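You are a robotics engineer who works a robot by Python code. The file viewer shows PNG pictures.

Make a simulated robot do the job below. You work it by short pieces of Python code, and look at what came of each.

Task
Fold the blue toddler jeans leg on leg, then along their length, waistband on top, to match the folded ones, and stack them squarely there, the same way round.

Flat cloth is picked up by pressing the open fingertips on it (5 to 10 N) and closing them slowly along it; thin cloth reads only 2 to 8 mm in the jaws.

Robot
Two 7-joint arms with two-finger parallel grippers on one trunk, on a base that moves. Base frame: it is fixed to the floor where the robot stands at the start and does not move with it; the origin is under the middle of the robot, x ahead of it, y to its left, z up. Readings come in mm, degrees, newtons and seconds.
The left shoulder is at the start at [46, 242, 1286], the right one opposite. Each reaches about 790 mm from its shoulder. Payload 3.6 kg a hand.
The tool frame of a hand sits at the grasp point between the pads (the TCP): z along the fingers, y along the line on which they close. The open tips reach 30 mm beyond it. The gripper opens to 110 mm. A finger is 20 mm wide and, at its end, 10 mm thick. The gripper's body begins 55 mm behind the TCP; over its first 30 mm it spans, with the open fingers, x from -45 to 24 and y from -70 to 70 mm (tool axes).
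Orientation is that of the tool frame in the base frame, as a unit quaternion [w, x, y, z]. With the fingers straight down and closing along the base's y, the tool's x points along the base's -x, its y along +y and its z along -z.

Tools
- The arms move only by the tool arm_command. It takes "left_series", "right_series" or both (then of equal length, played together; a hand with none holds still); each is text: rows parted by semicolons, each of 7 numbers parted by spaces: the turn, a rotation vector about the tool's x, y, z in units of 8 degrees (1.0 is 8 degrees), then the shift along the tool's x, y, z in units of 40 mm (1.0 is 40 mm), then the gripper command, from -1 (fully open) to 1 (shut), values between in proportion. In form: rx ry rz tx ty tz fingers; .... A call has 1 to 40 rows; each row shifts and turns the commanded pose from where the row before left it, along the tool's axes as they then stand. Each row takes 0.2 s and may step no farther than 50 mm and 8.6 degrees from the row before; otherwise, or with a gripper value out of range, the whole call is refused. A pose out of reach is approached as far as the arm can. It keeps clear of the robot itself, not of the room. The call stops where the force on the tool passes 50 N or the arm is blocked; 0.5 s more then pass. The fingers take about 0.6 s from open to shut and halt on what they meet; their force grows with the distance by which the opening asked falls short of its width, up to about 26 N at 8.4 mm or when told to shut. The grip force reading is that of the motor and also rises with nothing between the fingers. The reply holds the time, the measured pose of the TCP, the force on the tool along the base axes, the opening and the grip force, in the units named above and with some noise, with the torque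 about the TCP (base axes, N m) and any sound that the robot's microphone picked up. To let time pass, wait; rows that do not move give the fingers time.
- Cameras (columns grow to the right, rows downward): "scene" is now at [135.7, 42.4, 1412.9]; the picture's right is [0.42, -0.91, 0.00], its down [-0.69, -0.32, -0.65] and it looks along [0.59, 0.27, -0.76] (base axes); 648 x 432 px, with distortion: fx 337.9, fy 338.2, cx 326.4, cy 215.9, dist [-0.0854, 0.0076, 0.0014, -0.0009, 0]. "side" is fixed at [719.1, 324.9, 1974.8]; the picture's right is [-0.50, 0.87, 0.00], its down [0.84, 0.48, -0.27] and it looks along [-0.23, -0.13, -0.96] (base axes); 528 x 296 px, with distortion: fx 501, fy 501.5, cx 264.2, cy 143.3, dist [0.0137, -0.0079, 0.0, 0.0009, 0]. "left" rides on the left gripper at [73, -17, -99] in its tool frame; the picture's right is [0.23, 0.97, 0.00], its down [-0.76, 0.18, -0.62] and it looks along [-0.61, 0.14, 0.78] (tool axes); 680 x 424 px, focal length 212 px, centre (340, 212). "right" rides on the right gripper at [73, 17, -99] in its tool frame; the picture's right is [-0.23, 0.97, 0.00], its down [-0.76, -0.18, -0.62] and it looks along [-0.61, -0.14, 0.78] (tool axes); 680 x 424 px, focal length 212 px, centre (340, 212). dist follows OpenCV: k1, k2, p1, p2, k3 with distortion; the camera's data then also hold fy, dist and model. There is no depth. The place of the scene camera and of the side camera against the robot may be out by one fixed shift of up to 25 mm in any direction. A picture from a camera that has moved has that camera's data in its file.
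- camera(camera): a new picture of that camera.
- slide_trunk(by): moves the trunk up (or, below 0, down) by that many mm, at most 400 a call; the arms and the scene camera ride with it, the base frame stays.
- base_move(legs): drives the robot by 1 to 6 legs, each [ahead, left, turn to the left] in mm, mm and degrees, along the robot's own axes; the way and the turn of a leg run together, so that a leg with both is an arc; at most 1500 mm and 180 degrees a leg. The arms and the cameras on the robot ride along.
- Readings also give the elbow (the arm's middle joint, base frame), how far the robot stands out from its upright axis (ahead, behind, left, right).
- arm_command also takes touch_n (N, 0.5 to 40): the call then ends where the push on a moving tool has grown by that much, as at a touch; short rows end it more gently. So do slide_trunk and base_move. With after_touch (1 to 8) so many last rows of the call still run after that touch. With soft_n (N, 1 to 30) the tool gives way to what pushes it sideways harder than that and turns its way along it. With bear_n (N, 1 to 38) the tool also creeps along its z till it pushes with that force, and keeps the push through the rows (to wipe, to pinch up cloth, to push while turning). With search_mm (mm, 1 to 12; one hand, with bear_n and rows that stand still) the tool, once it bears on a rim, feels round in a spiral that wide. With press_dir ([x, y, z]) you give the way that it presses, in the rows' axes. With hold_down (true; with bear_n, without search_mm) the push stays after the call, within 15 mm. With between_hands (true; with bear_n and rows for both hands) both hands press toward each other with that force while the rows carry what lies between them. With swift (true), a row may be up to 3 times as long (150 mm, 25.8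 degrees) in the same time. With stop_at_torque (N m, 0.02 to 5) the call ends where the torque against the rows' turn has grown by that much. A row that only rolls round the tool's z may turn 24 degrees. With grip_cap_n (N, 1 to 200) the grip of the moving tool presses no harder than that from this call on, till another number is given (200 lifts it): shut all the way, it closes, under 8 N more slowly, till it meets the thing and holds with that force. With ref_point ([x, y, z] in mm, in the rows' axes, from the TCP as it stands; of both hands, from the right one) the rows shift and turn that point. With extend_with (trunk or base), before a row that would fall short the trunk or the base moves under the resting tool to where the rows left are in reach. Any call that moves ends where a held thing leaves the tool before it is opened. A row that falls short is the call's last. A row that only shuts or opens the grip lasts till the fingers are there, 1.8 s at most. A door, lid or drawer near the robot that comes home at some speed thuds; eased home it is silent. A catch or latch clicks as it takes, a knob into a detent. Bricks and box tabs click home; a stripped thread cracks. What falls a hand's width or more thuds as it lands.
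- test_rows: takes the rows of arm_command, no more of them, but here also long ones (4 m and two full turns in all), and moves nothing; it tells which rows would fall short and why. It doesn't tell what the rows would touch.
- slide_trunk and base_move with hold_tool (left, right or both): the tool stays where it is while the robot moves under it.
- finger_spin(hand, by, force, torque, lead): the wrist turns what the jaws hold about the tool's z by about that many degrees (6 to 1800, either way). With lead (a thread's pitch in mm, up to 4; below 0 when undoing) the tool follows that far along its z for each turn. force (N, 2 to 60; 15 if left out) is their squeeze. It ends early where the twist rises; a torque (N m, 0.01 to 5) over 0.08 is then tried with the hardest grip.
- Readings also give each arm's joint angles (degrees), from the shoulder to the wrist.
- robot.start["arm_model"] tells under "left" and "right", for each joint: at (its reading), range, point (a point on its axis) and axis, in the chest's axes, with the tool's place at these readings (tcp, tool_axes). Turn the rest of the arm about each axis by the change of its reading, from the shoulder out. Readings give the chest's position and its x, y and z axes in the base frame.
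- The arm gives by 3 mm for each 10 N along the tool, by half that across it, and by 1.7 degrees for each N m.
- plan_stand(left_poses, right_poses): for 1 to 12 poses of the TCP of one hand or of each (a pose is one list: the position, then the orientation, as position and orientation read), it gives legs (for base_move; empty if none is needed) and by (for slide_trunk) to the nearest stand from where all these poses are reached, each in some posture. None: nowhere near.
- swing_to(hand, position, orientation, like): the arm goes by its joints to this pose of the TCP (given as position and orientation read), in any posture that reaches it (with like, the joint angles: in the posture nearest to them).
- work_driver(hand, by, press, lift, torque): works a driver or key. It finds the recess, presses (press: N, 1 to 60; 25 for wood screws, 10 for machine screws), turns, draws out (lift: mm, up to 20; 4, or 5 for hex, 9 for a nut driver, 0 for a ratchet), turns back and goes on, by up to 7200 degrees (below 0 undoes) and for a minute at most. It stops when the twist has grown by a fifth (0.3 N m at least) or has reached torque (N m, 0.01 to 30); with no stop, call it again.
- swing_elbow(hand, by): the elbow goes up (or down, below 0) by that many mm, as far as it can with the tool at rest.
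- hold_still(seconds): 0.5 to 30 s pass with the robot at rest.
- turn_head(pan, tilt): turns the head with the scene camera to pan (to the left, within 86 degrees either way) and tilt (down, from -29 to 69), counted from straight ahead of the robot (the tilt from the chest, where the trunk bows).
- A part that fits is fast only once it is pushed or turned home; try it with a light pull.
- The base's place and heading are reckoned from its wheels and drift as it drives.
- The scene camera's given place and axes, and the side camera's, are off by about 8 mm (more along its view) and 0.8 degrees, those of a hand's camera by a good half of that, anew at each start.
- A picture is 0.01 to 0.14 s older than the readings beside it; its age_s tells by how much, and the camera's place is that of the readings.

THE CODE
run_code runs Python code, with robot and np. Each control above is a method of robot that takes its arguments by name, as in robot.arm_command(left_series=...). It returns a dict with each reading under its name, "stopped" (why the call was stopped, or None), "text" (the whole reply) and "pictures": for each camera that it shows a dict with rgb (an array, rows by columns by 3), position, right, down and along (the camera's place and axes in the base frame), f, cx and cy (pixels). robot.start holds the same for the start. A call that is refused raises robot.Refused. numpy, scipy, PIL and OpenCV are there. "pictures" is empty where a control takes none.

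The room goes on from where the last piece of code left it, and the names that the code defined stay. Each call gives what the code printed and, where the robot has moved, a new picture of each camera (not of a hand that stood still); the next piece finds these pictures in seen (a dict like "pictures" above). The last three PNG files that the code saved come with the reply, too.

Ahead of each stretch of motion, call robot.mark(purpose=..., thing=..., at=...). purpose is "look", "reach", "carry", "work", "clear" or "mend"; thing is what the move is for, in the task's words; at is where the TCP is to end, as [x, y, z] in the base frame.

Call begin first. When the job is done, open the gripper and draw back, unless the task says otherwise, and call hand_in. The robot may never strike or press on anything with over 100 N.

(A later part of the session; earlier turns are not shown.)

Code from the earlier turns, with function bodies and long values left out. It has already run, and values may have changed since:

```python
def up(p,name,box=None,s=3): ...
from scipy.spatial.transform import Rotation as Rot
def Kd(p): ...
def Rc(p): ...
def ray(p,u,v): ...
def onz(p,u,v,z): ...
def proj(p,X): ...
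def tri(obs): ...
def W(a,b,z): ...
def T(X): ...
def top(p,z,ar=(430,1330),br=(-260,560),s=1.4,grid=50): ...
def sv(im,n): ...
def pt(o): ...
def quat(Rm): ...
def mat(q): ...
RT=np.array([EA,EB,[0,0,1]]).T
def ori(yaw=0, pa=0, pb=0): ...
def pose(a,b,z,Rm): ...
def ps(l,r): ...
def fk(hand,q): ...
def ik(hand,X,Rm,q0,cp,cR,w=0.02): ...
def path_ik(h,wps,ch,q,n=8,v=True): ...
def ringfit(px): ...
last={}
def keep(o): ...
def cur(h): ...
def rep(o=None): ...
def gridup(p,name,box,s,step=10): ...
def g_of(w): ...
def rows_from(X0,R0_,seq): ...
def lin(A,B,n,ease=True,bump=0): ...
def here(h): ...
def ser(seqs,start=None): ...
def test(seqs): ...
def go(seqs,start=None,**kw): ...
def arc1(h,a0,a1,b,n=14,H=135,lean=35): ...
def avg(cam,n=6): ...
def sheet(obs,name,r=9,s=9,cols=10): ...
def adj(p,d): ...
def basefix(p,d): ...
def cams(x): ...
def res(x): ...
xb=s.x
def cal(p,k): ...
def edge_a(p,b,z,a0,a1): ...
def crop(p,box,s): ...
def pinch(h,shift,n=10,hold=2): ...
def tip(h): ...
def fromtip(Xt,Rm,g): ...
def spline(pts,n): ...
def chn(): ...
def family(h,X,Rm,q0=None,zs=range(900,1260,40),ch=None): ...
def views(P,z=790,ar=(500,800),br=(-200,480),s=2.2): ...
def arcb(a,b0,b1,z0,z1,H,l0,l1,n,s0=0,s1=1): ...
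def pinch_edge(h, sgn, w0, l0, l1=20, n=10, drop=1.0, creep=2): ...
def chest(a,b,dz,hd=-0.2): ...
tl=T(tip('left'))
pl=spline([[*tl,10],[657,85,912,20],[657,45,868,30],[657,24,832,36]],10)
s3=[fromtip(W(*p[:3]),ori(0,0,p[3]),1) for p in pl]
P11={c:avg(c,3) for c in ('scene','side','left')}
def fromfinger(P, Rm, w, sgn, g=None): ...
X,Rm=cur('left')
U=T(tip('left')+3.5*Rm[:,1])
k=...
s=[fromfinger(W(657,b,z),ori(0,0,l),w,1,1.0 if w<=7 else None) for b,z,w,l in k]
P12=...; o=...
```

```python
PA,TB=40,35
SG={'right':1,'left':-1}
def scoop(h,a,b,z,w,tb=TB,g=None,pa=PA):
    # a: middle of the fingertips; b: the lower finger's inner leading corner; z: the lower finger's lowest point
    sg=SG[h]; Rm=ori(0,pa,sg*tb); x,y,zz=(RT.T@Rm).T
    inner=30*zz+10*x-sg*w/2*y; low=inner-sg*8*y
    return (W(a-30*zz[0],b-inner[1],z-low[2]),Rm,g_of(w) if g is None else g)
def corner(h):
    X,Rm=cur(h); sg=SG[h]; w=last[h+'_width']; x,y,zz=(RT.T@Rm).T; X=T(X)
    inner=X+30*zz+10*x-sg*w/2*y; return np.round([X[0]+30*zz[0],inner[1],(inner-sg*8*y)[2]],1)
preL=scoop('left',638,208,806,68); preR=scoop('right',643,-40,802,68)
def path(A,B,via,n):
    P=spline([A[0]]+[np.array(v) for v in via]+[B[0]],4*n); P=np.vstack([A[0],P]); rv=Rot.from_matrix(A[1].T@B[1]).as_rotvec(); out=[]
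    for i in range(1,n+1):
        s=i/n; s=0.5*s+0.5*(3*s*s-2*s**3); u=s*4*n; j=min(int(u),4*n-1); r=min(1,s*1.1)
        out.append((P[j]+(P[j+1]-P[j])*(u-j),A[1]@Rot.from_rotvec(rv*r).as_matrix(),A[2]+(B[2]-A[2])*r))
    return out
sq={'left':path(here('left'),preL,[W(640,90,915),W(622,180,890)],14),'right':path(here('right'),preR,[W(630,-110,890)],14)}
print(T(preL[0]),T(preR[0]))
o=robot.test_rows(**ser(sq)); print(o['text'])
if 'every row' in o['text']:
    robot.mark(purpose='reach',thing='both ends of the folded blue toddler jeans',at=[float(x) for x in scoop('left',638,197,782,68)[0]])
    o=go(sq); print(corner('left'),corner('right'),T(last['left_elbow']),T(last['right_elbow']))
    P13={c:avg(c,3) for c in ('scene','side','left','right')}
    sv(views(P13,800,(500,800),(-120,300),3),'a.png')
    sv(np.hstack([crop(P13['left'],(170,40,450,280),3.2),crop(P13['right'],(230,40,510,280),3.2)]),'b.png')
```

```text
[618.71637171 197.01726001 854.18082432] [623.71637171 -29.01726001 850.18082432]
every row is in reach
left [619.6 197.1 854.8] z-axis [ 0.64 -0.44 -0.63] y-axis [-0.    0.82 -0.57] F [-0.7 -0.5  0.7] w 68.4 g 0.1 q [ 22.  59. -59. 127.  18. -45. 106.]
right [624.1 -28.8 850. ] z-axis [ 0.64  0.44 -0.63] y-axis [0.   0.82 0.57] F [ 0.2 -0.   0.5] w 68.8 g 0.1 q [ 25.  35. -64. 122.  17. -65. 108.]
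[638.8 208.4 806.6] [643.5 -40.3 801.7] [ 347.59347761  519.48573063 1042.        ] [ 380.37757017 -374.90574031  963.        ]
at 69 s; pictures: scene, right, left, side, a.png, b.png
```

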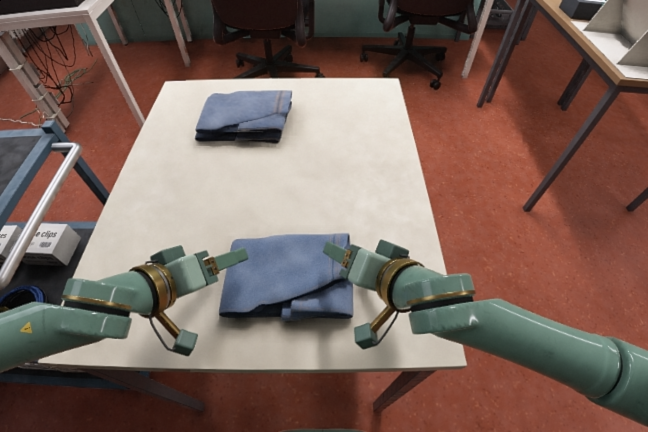

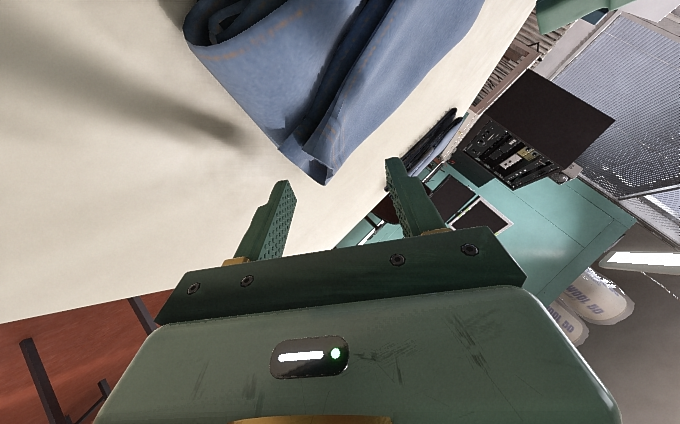

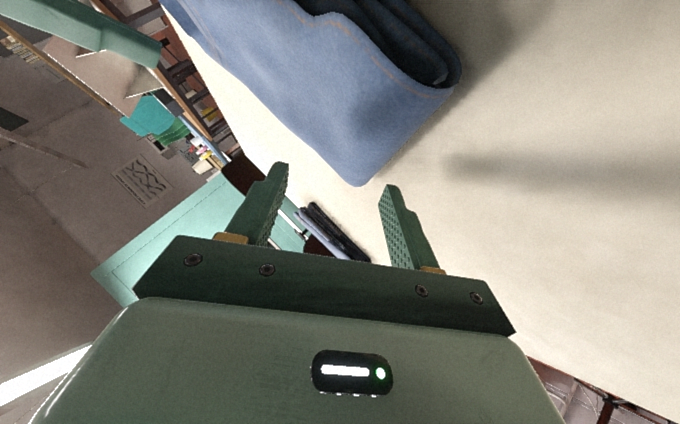

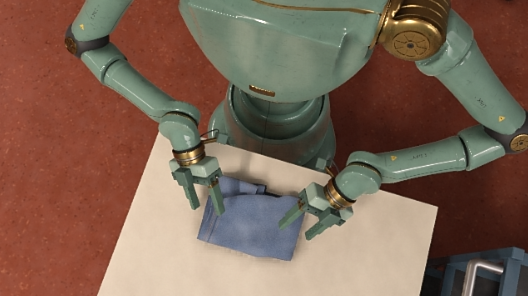

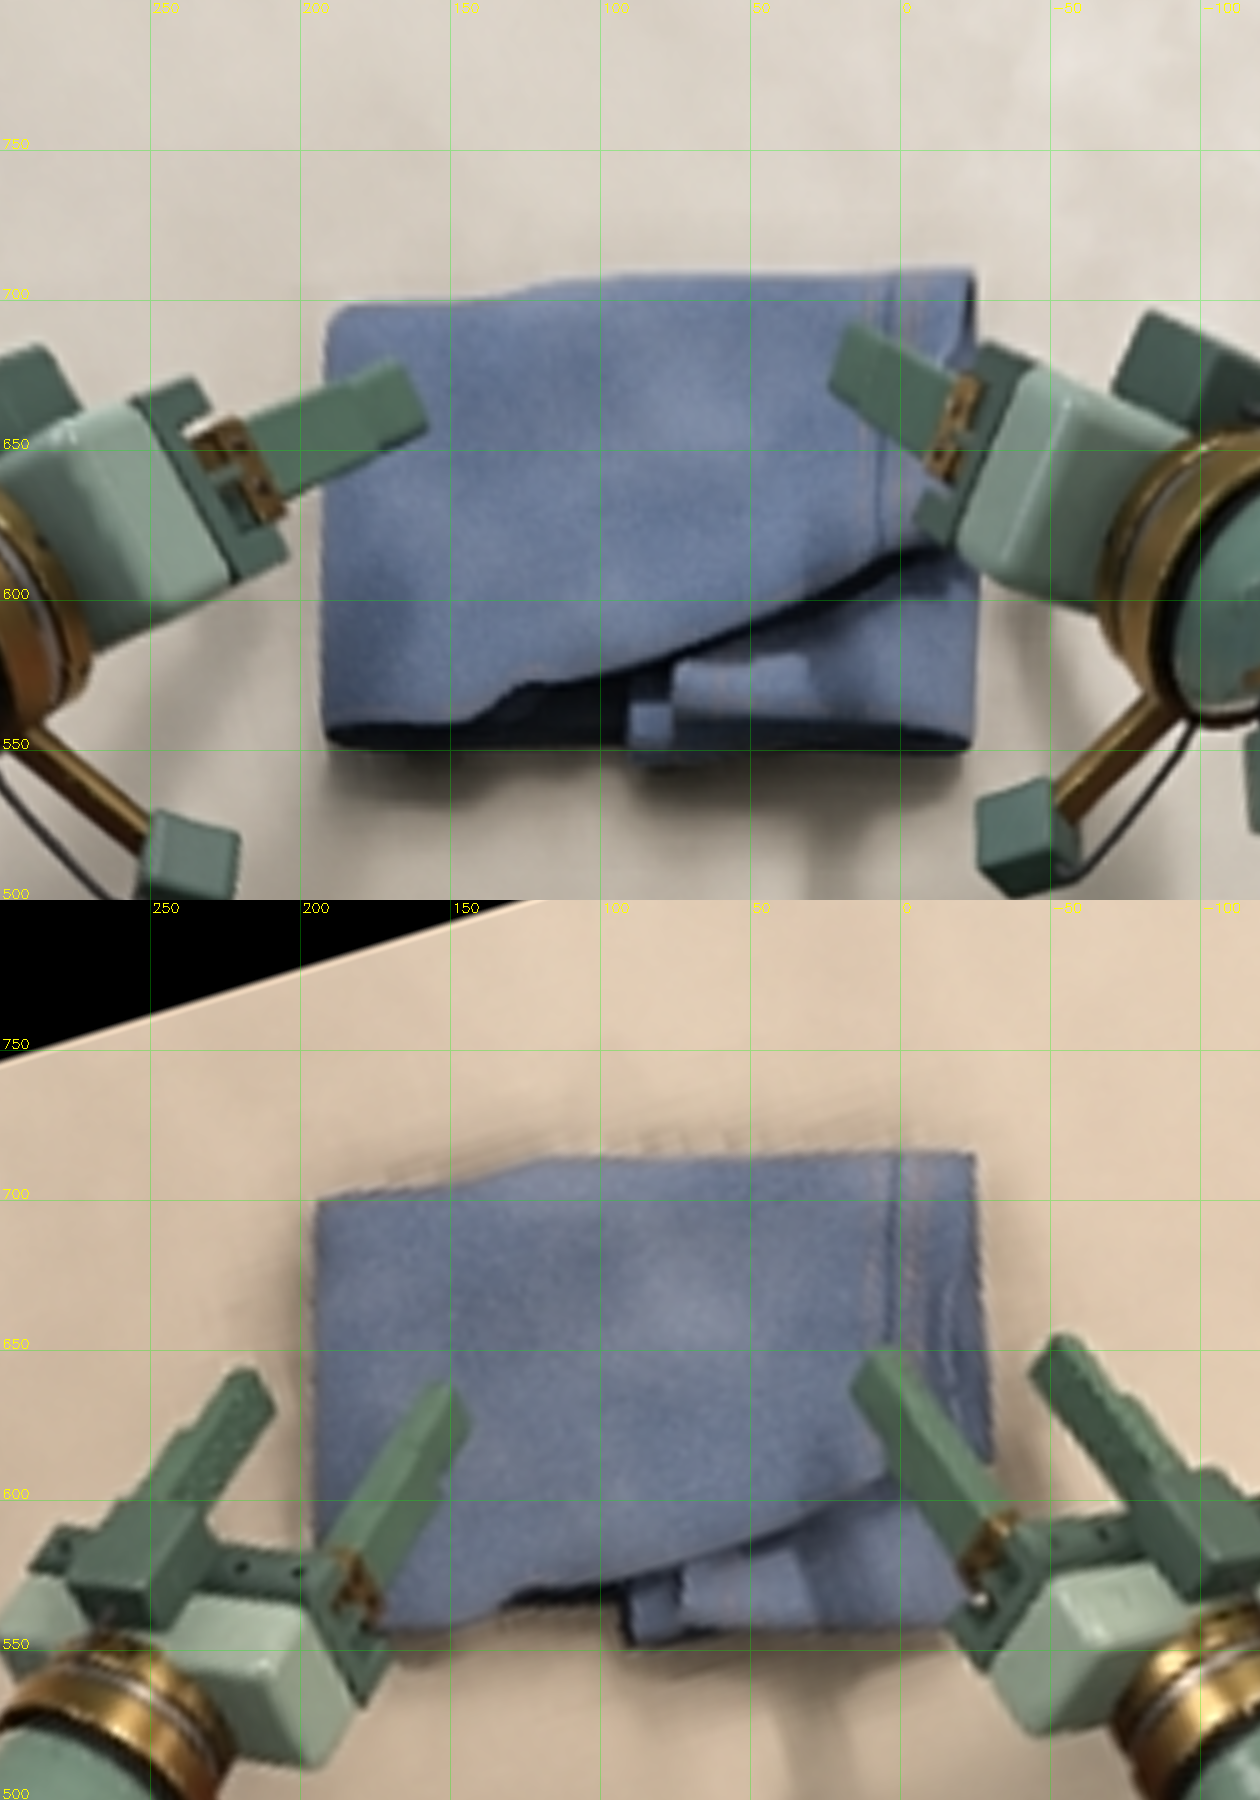

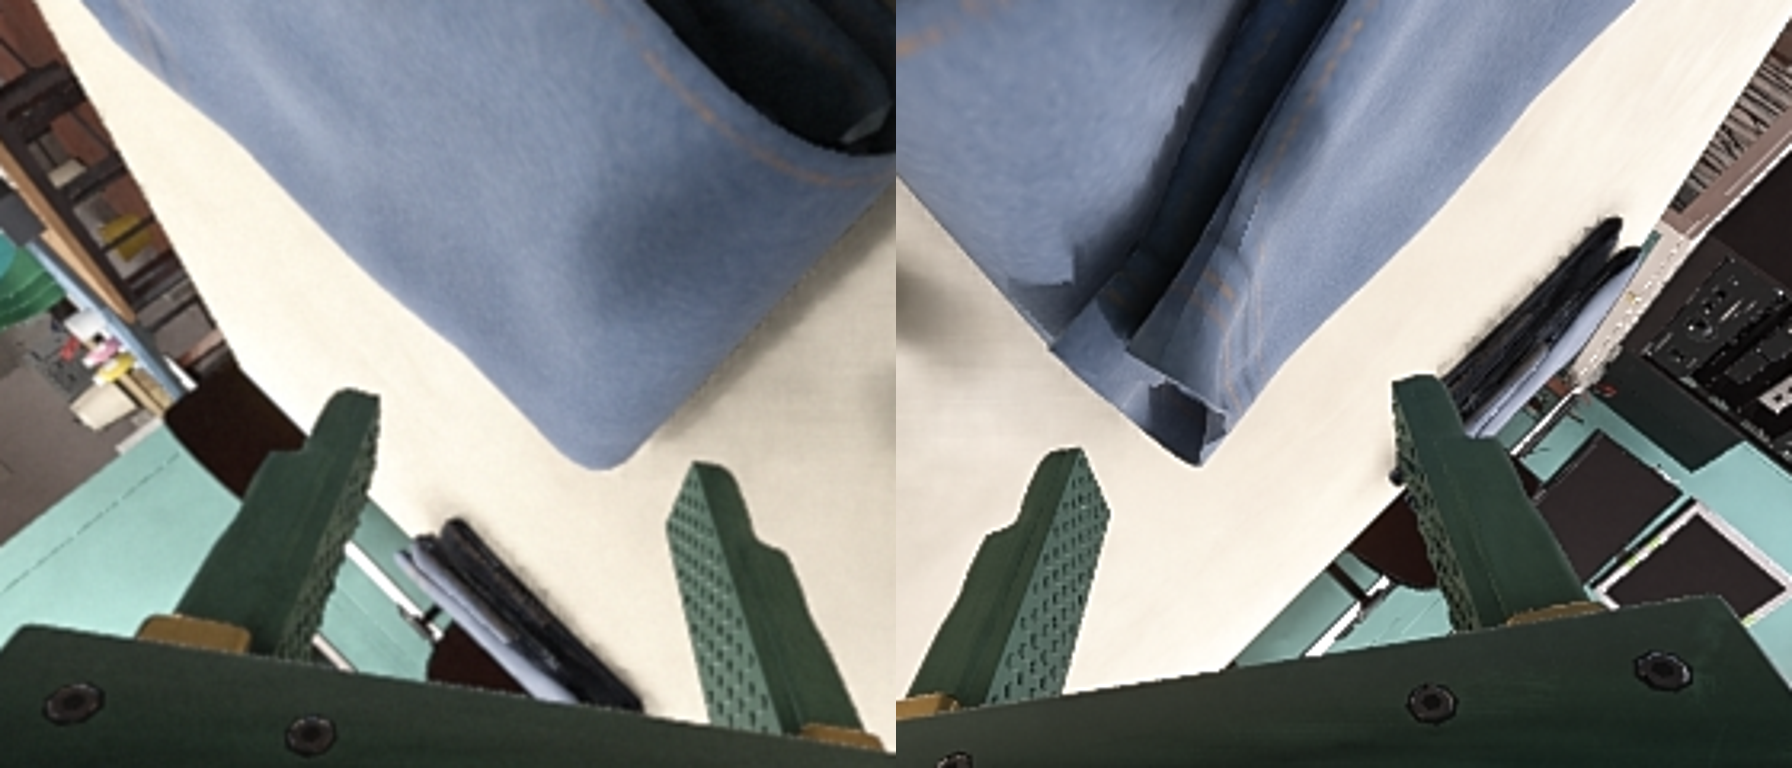

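```python
tgt={'left':(638,201),'right':(643,-35)}
def down(h,z0,z1,n): return [scoop(h,*tgt[h],z,68) for z in np.linspace(z0,z1,n)]
o=go({'left':down('left',798,772,8),'right':down('right',793,767,8)},touch_n=3)
print(corner('left'),corner('right'))
for h in ('left','right'):
    if last[h+'_ft_force'][2]<1.5:
        z=corner(h)[2]
        if z>769:
            o=go({h:down(h,z-2,max(z-10,766),5)},touch_n=3); print(h,corner(h),T(last[h+'_ft_torque']))
print(corner('left'),corner('right'))
```

```text
STOPPED stopped in row 7 (left hand): the force on the tool changed by as much as was asked; the commanded pose now lies on the row's line, as far along as the tool got
left [618.5 189.8 829.2] z-axis [ 0.65 -0.44 -0.62] y-axis [ 0.    0.82 -0.58] F [-1.6 -0.5  2.9] w 68.0 g 0.1 q [ 19.  55. -59. 122.  13. -42. 105.]
right [623.2 -24.5 824.5] z-axis [ 0.64  0.44 -0.63] y-axis [0.   0.82 0.58] F [0.2 0.3 0.5] w 68.8 g 0.0 q [ 23.  34. -64. 117.  13. -60. 107.]
[637.9 200.6 781. ] [642.5 -35.7 776. ]
STOPPED stopped in row 2 (right hand): the force on the tool changed by as much as was asked; the commanded pose now lies on the row's line, as far along as the tool got
left [617.7 189.1 829.3] z-axis [ 0.64 -0.44 -0.62] y-axis [ 0.    0.82 -0.58] F [-1.4 -0.7  2.2] w 68.0 g 0.1 q [ 19.  55. -59. 123.  13. -42. 105.]
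right [623.6 -24.2 824. ] z-axis [ 0.64  0.44 -0.63] y-axis [0.   0.82 0.57] F [0.  0.2 0.1] w 68.8 g 0.1 q [ 23.  33. -64. 117.  13. -60. 107.]
right [643.  -35.6 775.6] [-0.0119406  -0.00757774 -0.01      ]
[637.1 199.8 781.1] [643.  -35.6 775.6]
at 72 s; pictures: scene, right, left, side
```

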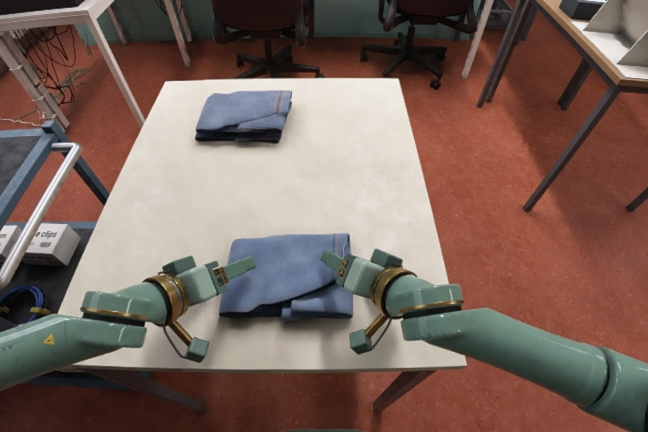

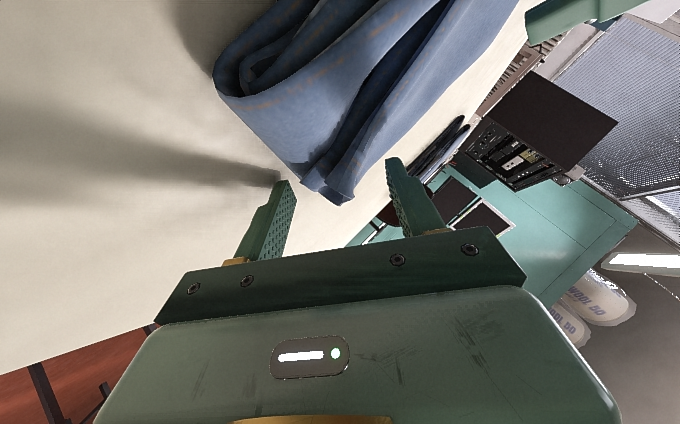

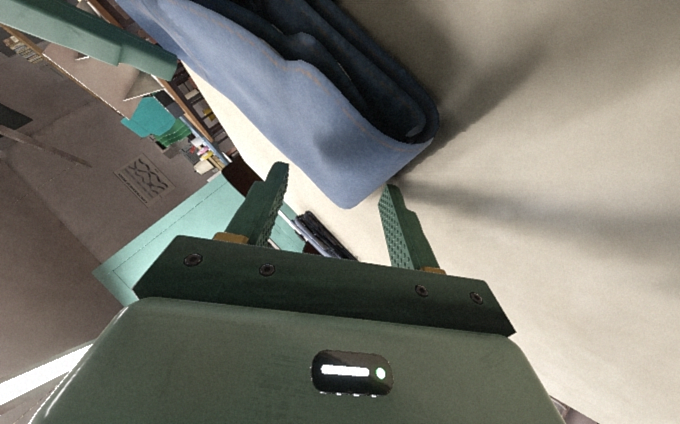

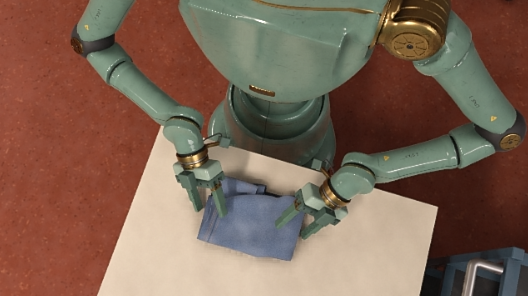

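```python
zt={'left':782.0,'right':776.2}
def sc(h,b0,b1,w0,w1,n): return [scoop(h,tgt[h][0],b0+(b1-b0)*i/n,zt[h],w0+(w1-w0)*i/n) for i in range(1,n+1)]
o=go({'left':sc('left',200,179,68,44,7),'right':sc('right',-35.6,-10,68,44,7)})
print(corner('left'),corner('right'))
P14={c:avg(c,3) for c in ('scene','side','left','right')}
sv(np.hstack([crop(P14['left'],(230,40,470,270),3.7),crop(P14['right'],(200,40,440,270),3.7)]),'b.png')
sv(views(P14,800,(500,800),(-120,300),3),'a.png')
```

```text
left [619.1 178.1 823.5] z-axis [ 0.65 -0.43 -0.63] y-axis [ 0.    0.82 -0.57] F [-1.   0.3  1.1] w 44.5 g 0.6 q [ 19.  52. -59. 122.  13. -44. 105.]
right [623.5  -8.5 817.6] z-axis [ 0.64  0.44 -0.63] y-axis [-0.01  0.82  0.57] F [ 0.1 -1.4  1. ] w 44.1 g 0.7 q [ 23.  30. -64. 114.  12. -60. 106.]
[638.4 179.8 782.1] [642.7  -9.8 776.3]
at 75 s; pictures: scene, right, left, side, b.png, a.png
```

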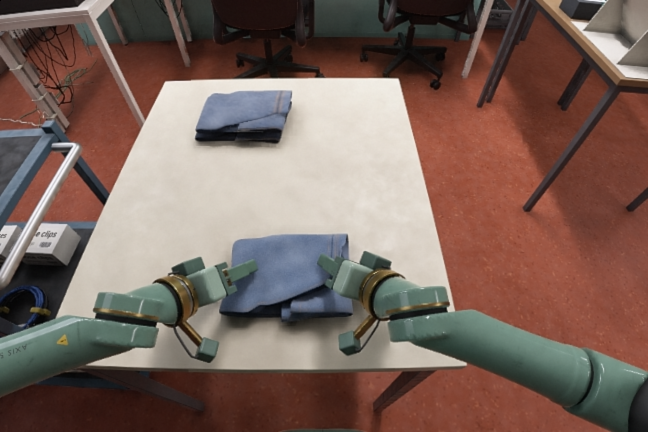

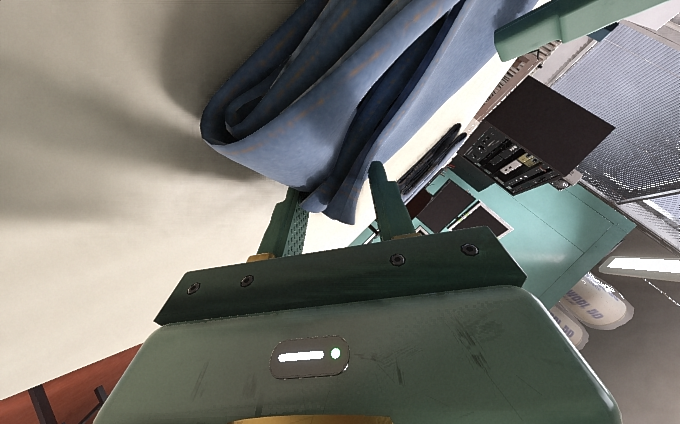

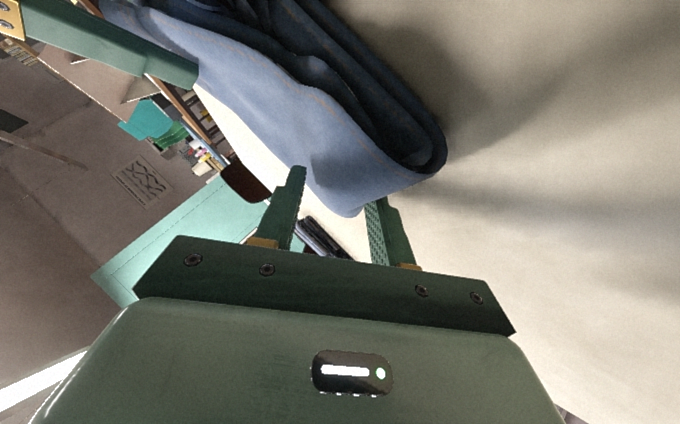

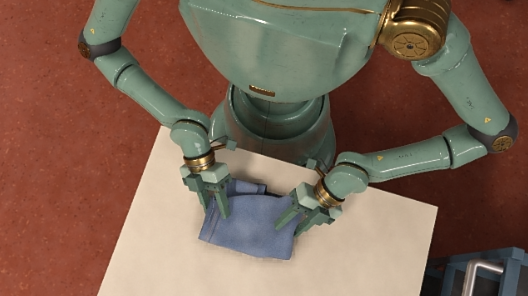

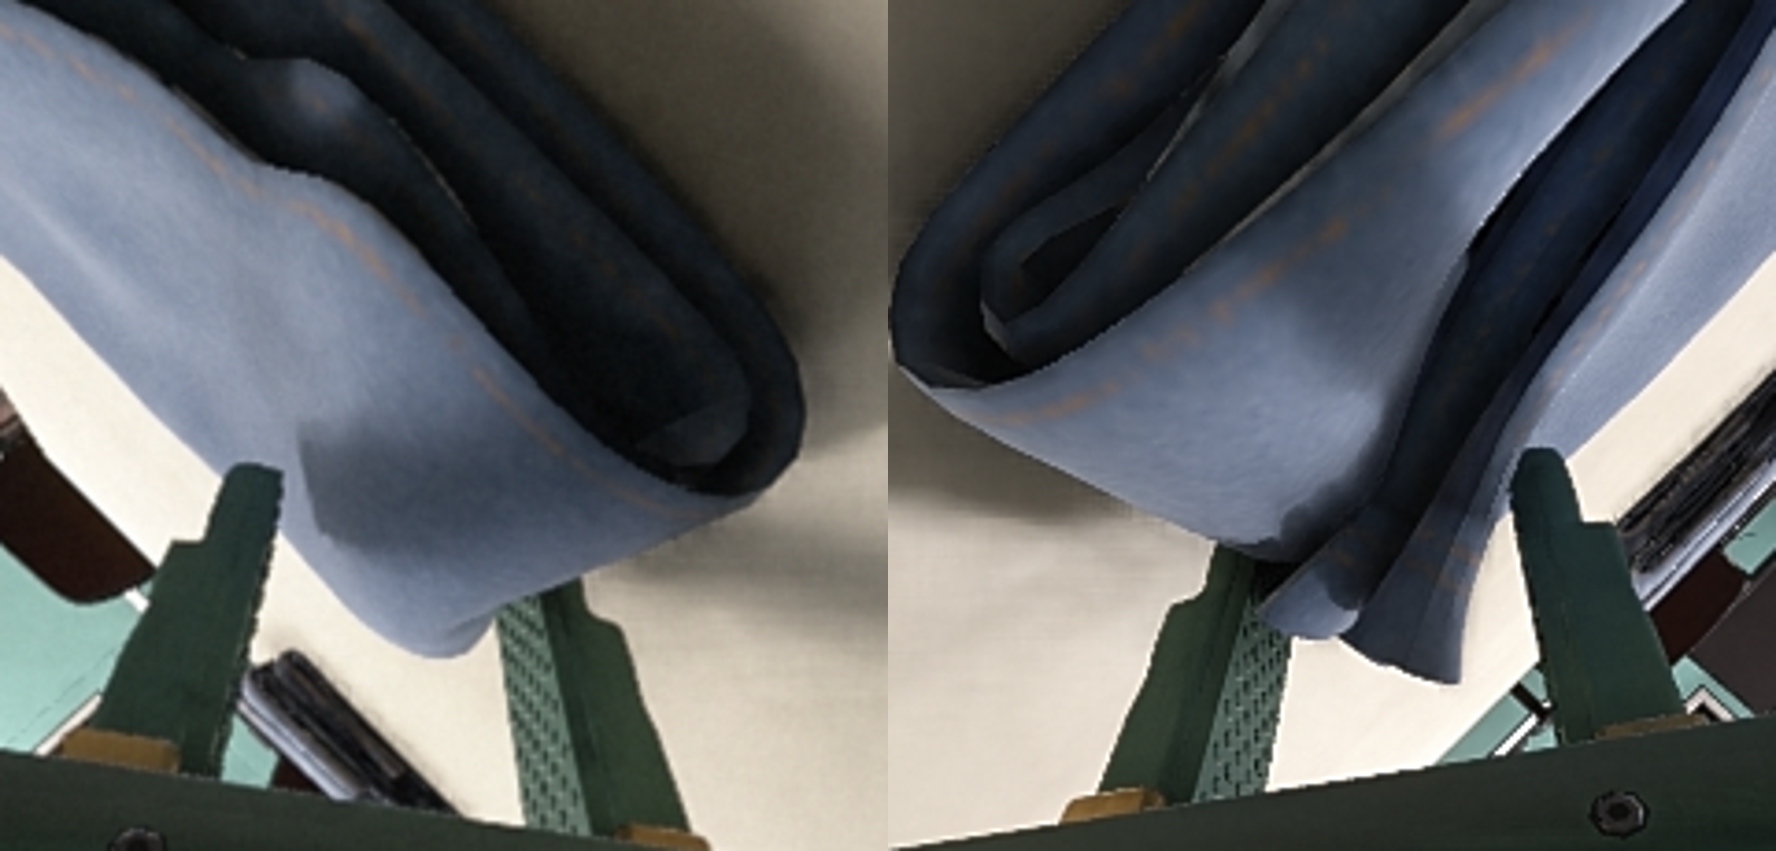

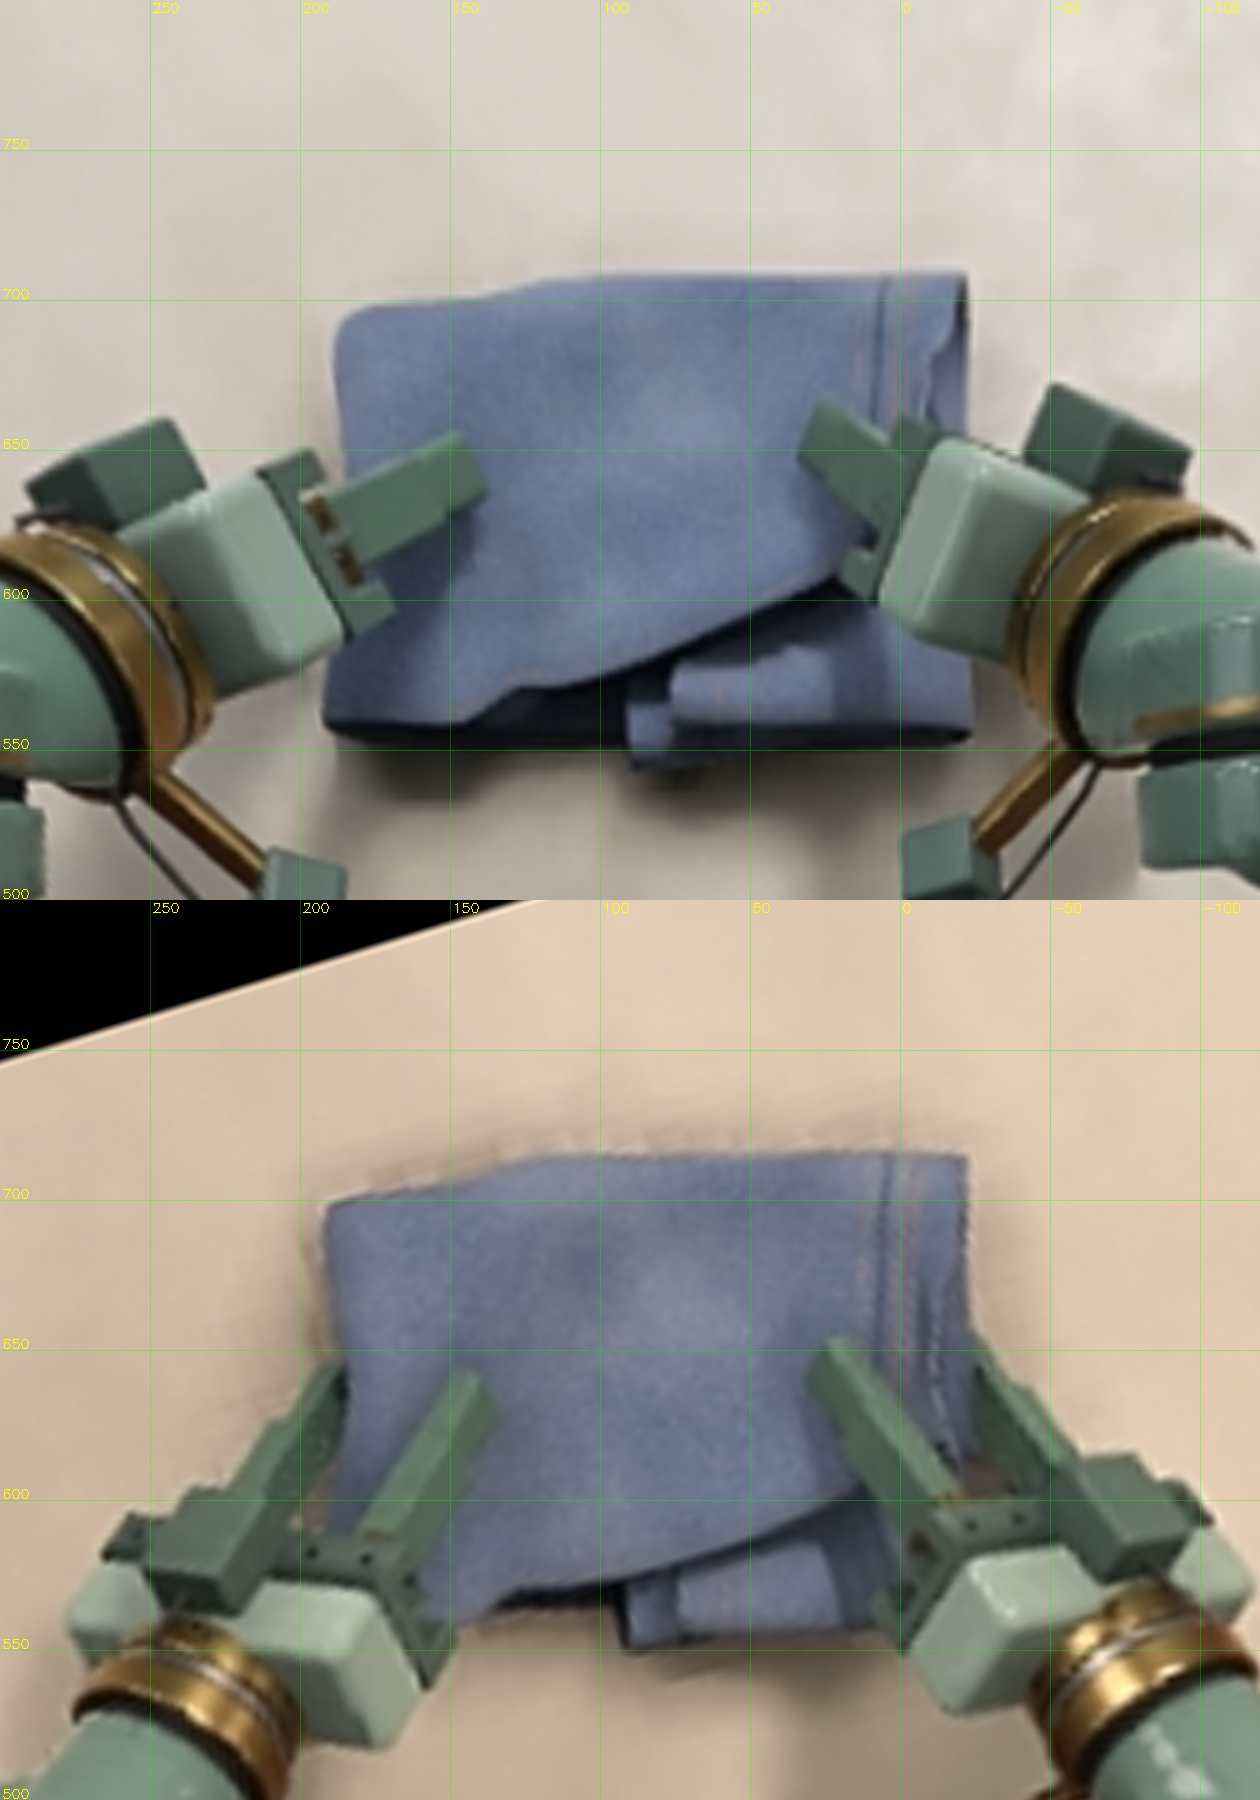

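```python
def sc2(h,b0,b1,w0,w1,dz,n):
    s=[scoop(h,tgt[h][0],b0+(b1-b0)*i/n,zt[h]+dz*max(0,(i/n-0.6)/0.4),w0+(w1-w0)*i/n) for i in range(1,n+1)]
    return s+[(s[-1][0],s[-1][1],g) for g in (g_of(w1/2),1,1,1)]
o=go({'left':sc2('left',179.8,154,44,12,2,9),'right':sc2('right',-9.8,14,44,15,4,9)})
print(corner('left'),corner('right'))
P15={c:avg(c,3) for c in ('scene','side','left','right')}
sv(np.hstack([crop(P15['left'],(230,40,470,270),3.7),crop(P15['right'],(200,40,440,270),3.7)]),'b.png')
sv(views(P15,800,(500,800),(-120,300),3),'a.png')
```

```text
left [618.4 166.  817.3] z-axis [ 0.64 -0.44 -0.63] y-axis [-0.    0.82 -0.58] F [-0.7  0.8  5. ] w 10.3 g 22.6 q [ 19.  50. -59. 120.  12. -45. 105.]
right [623.2   4.7 815.1] z-axis [ 0.64  0.44 -0.63] y-axis [0.   0.81 0.58] F [0.4 0.  4.9] w 12.9 g 23.6 q [ 23.  28. -64. 113.  11. -61. 106.]
[637.7 153.3 785.7] [642.5  16.4 782.7]
at 79 s; pictures: scene, right, left, side, b.png, a.png
```

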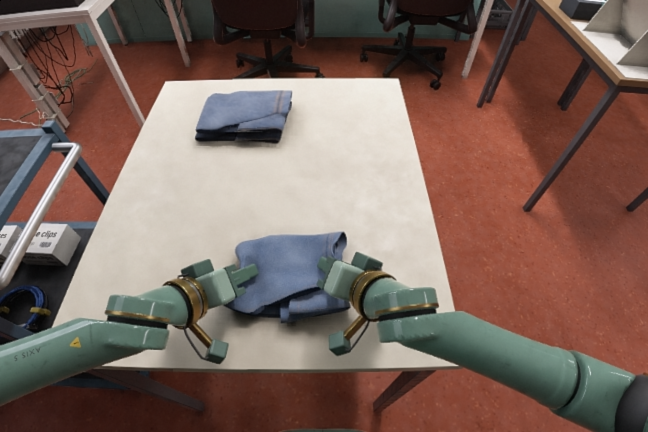

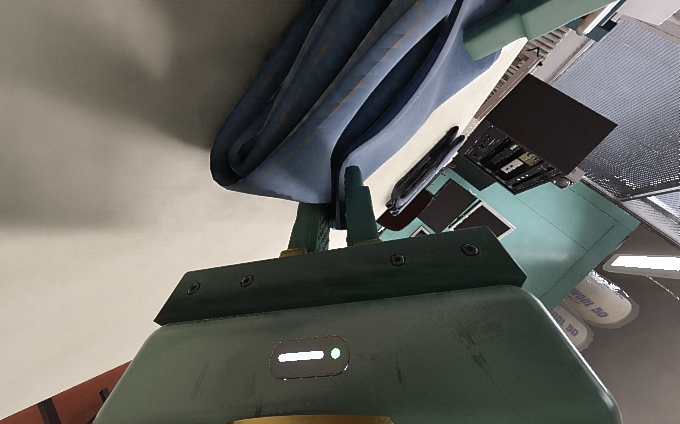

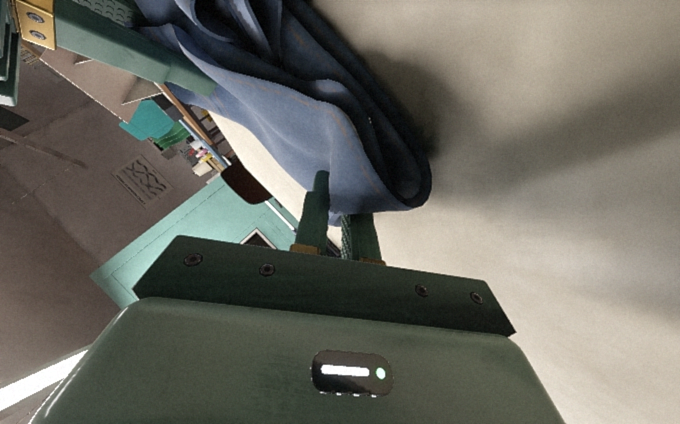

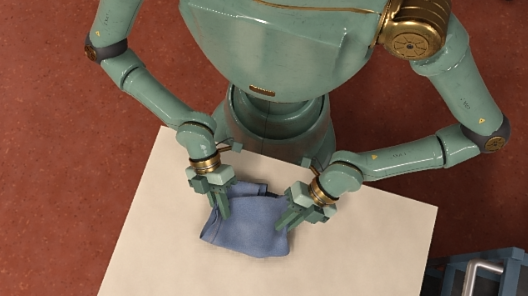

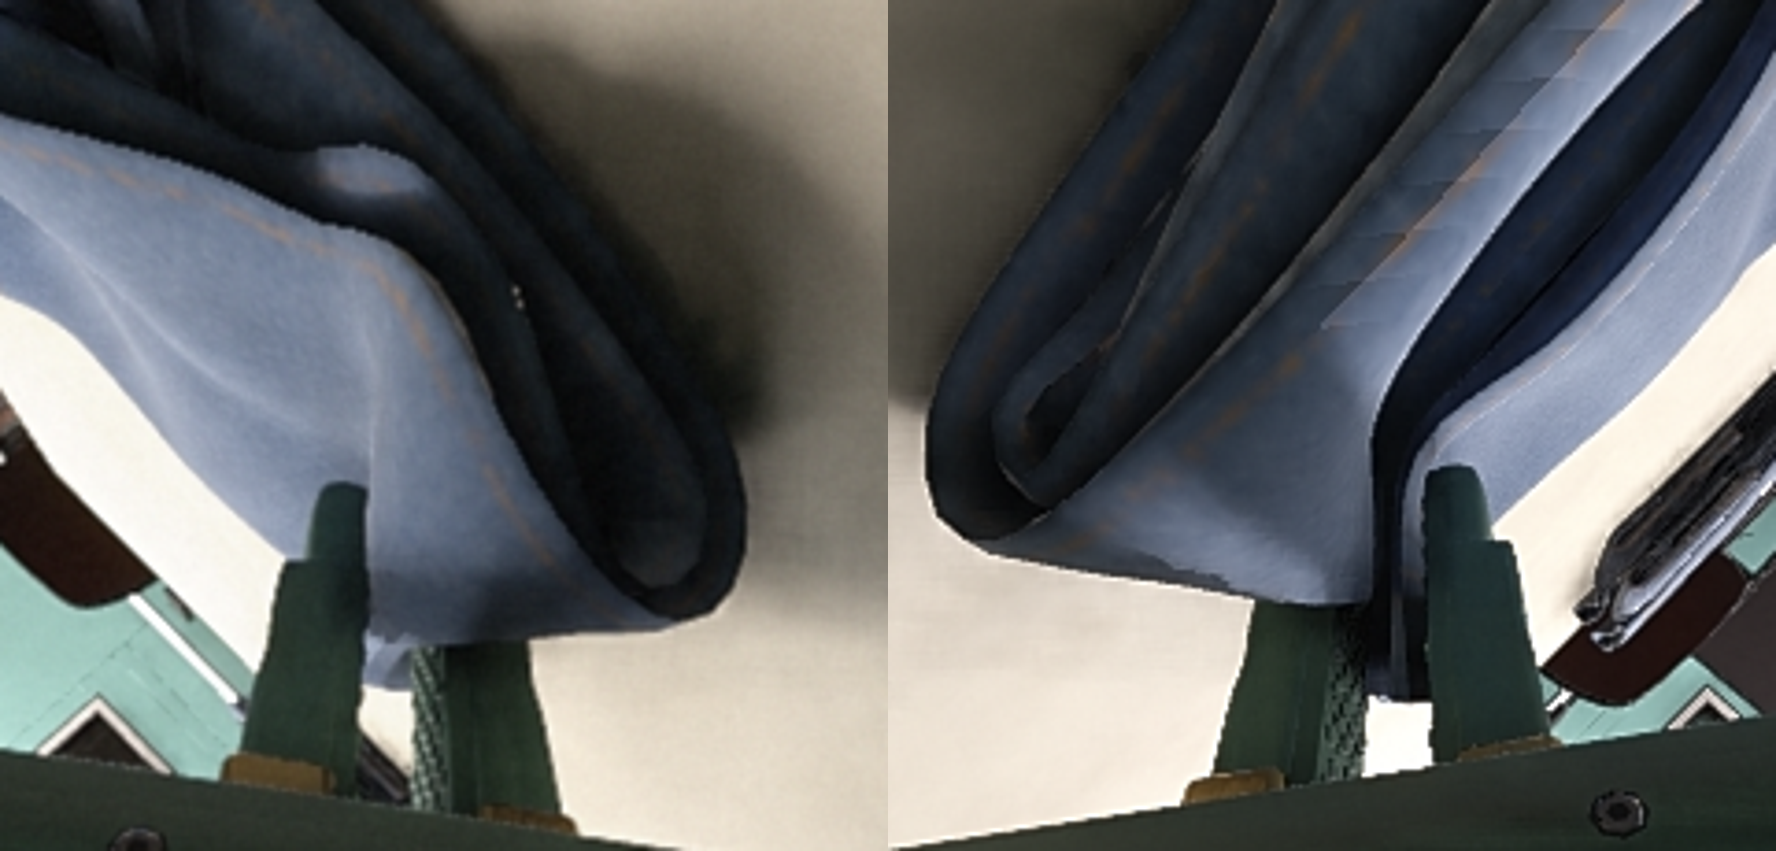

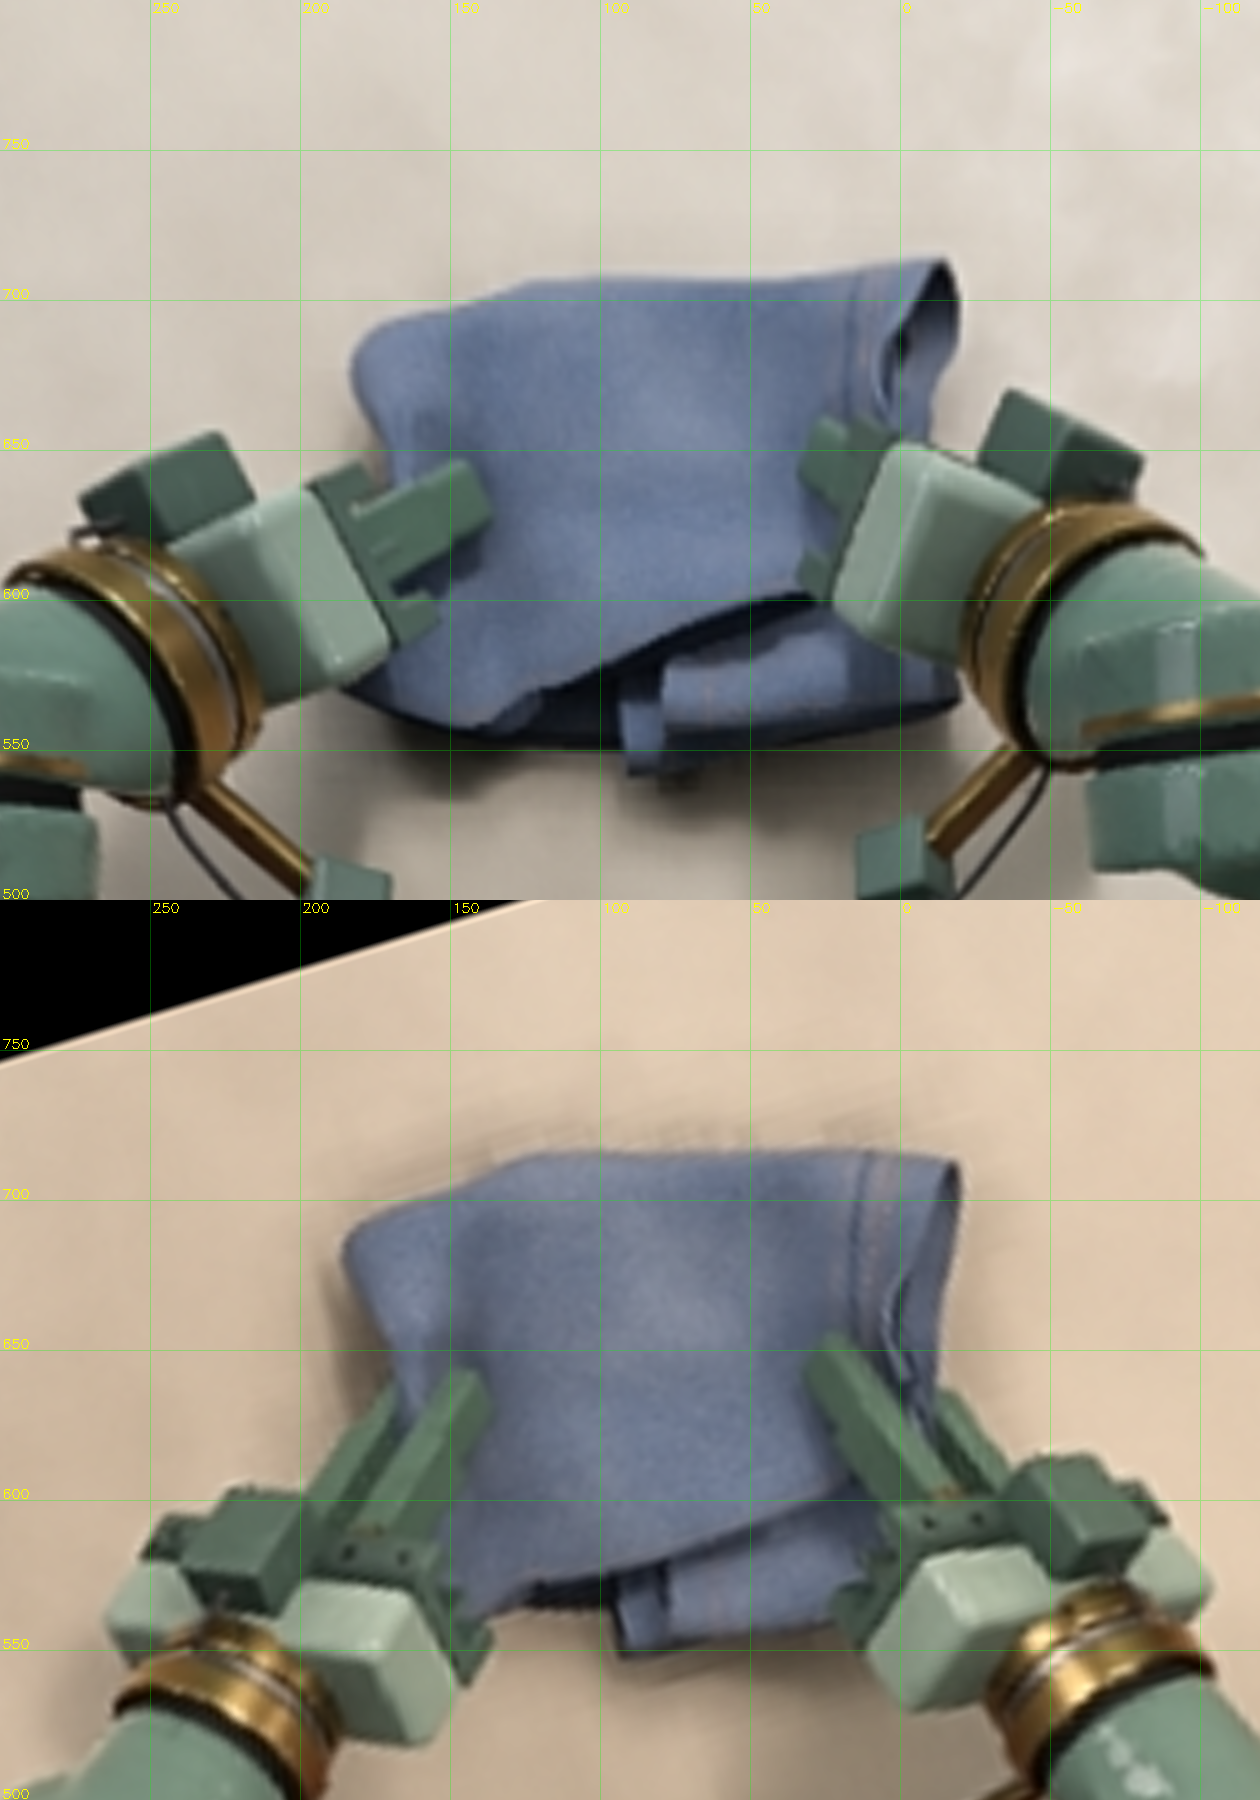

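```python
tp0={h:T(tip(h)) for h in SG}; print(tp0)
def both(da,db,dz,tb,spread,pitch=0):
    Rp=RT@Rot.from_euler('y',-pitch,degrees=True).as_matrix()@RT.T
    return {h:fromtip(W(tp0[h][0]+da,tp0[h][1]+db-SG[h]*spread,tp0[h][2]+dz),Rp@ori(0,PA,SG[h]*tb),1) for h in SG}
def bpath(keys,n):
    P=spline(keys,n); L_=[both(*p) for p in P]; return {h:[x[h] for x in L_] for h in SG}
sq=bpath([[0,0,0,35,0],[0,0,25,38,1.5],[12,0,62,43,2.5],[60,0,88,45,3],[140,0,95,45,3]],13)
o=robot.test_rows(**ser(sq)); print(o['text'])
if 'every row' in o['text']:
    robot.mark(purpose='carry',thing='folded blue toddler jeans, onto the stack',at=[float(x) for x in both(440,134,42,45,3)['left'][0]])
    o=go(sq); print(T(last['left_elbow']),T(last['right_elbow']))
    P16={c:avg(c,3) for c in ('scene','side','left','right')}
    sv(np.hstack([crop(P16['left'],(150,0,470,270),2.8),crop(P16['right'],(200,0,520,270),2.8)]),'b.png')
    sv(crop(P16['scene'],(170,110,410,290),6),'a.png')
Dc=basefix(cal(P12['side'],'D'),xb[24:27])
for z in (800,850,900,950,1000): print(z,np.round(T(onz(Dc,262,97,z))))
```

```text
{'right': array([642.46376853,  17.92294527, 796.28545738]), 'left': array([637.69447355, 152.79960846, 798.4926167 ])}
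every row is in reach
left [759.2 171.4 908.4] z-axis [ 0.64 -0.55 -0.54] y-axis [ 0.    0.71 -0.71] F [-0.8 -2.8  0.3] w 9.9 g 22.6 q [ 48.  49. -65. 106.  46. -34.  90.]
right [764.1  -1.1 906.3] z-axis [ 0.64  0.54 -0.54] y-axis [0.   0.71 0.7 ] F [-0.1  2.5 -1.7] w 12.2 g 22.5 q [ 45.  27. -60. 101.  36. -51.  97.]
[ 442.17477707  484.20375517 1055.1       ] [ 471.47981475 -338.19496489  996.2       ]
800 [343.  17. 800.]
850 [361.  23. 850.]
900 [379.  29. 900.]
950 [397.  35. 950.]
1000 [ 415.   41. 1000.]
at 82 s; pictures: scene, right, left, side, b.png, a.png
```

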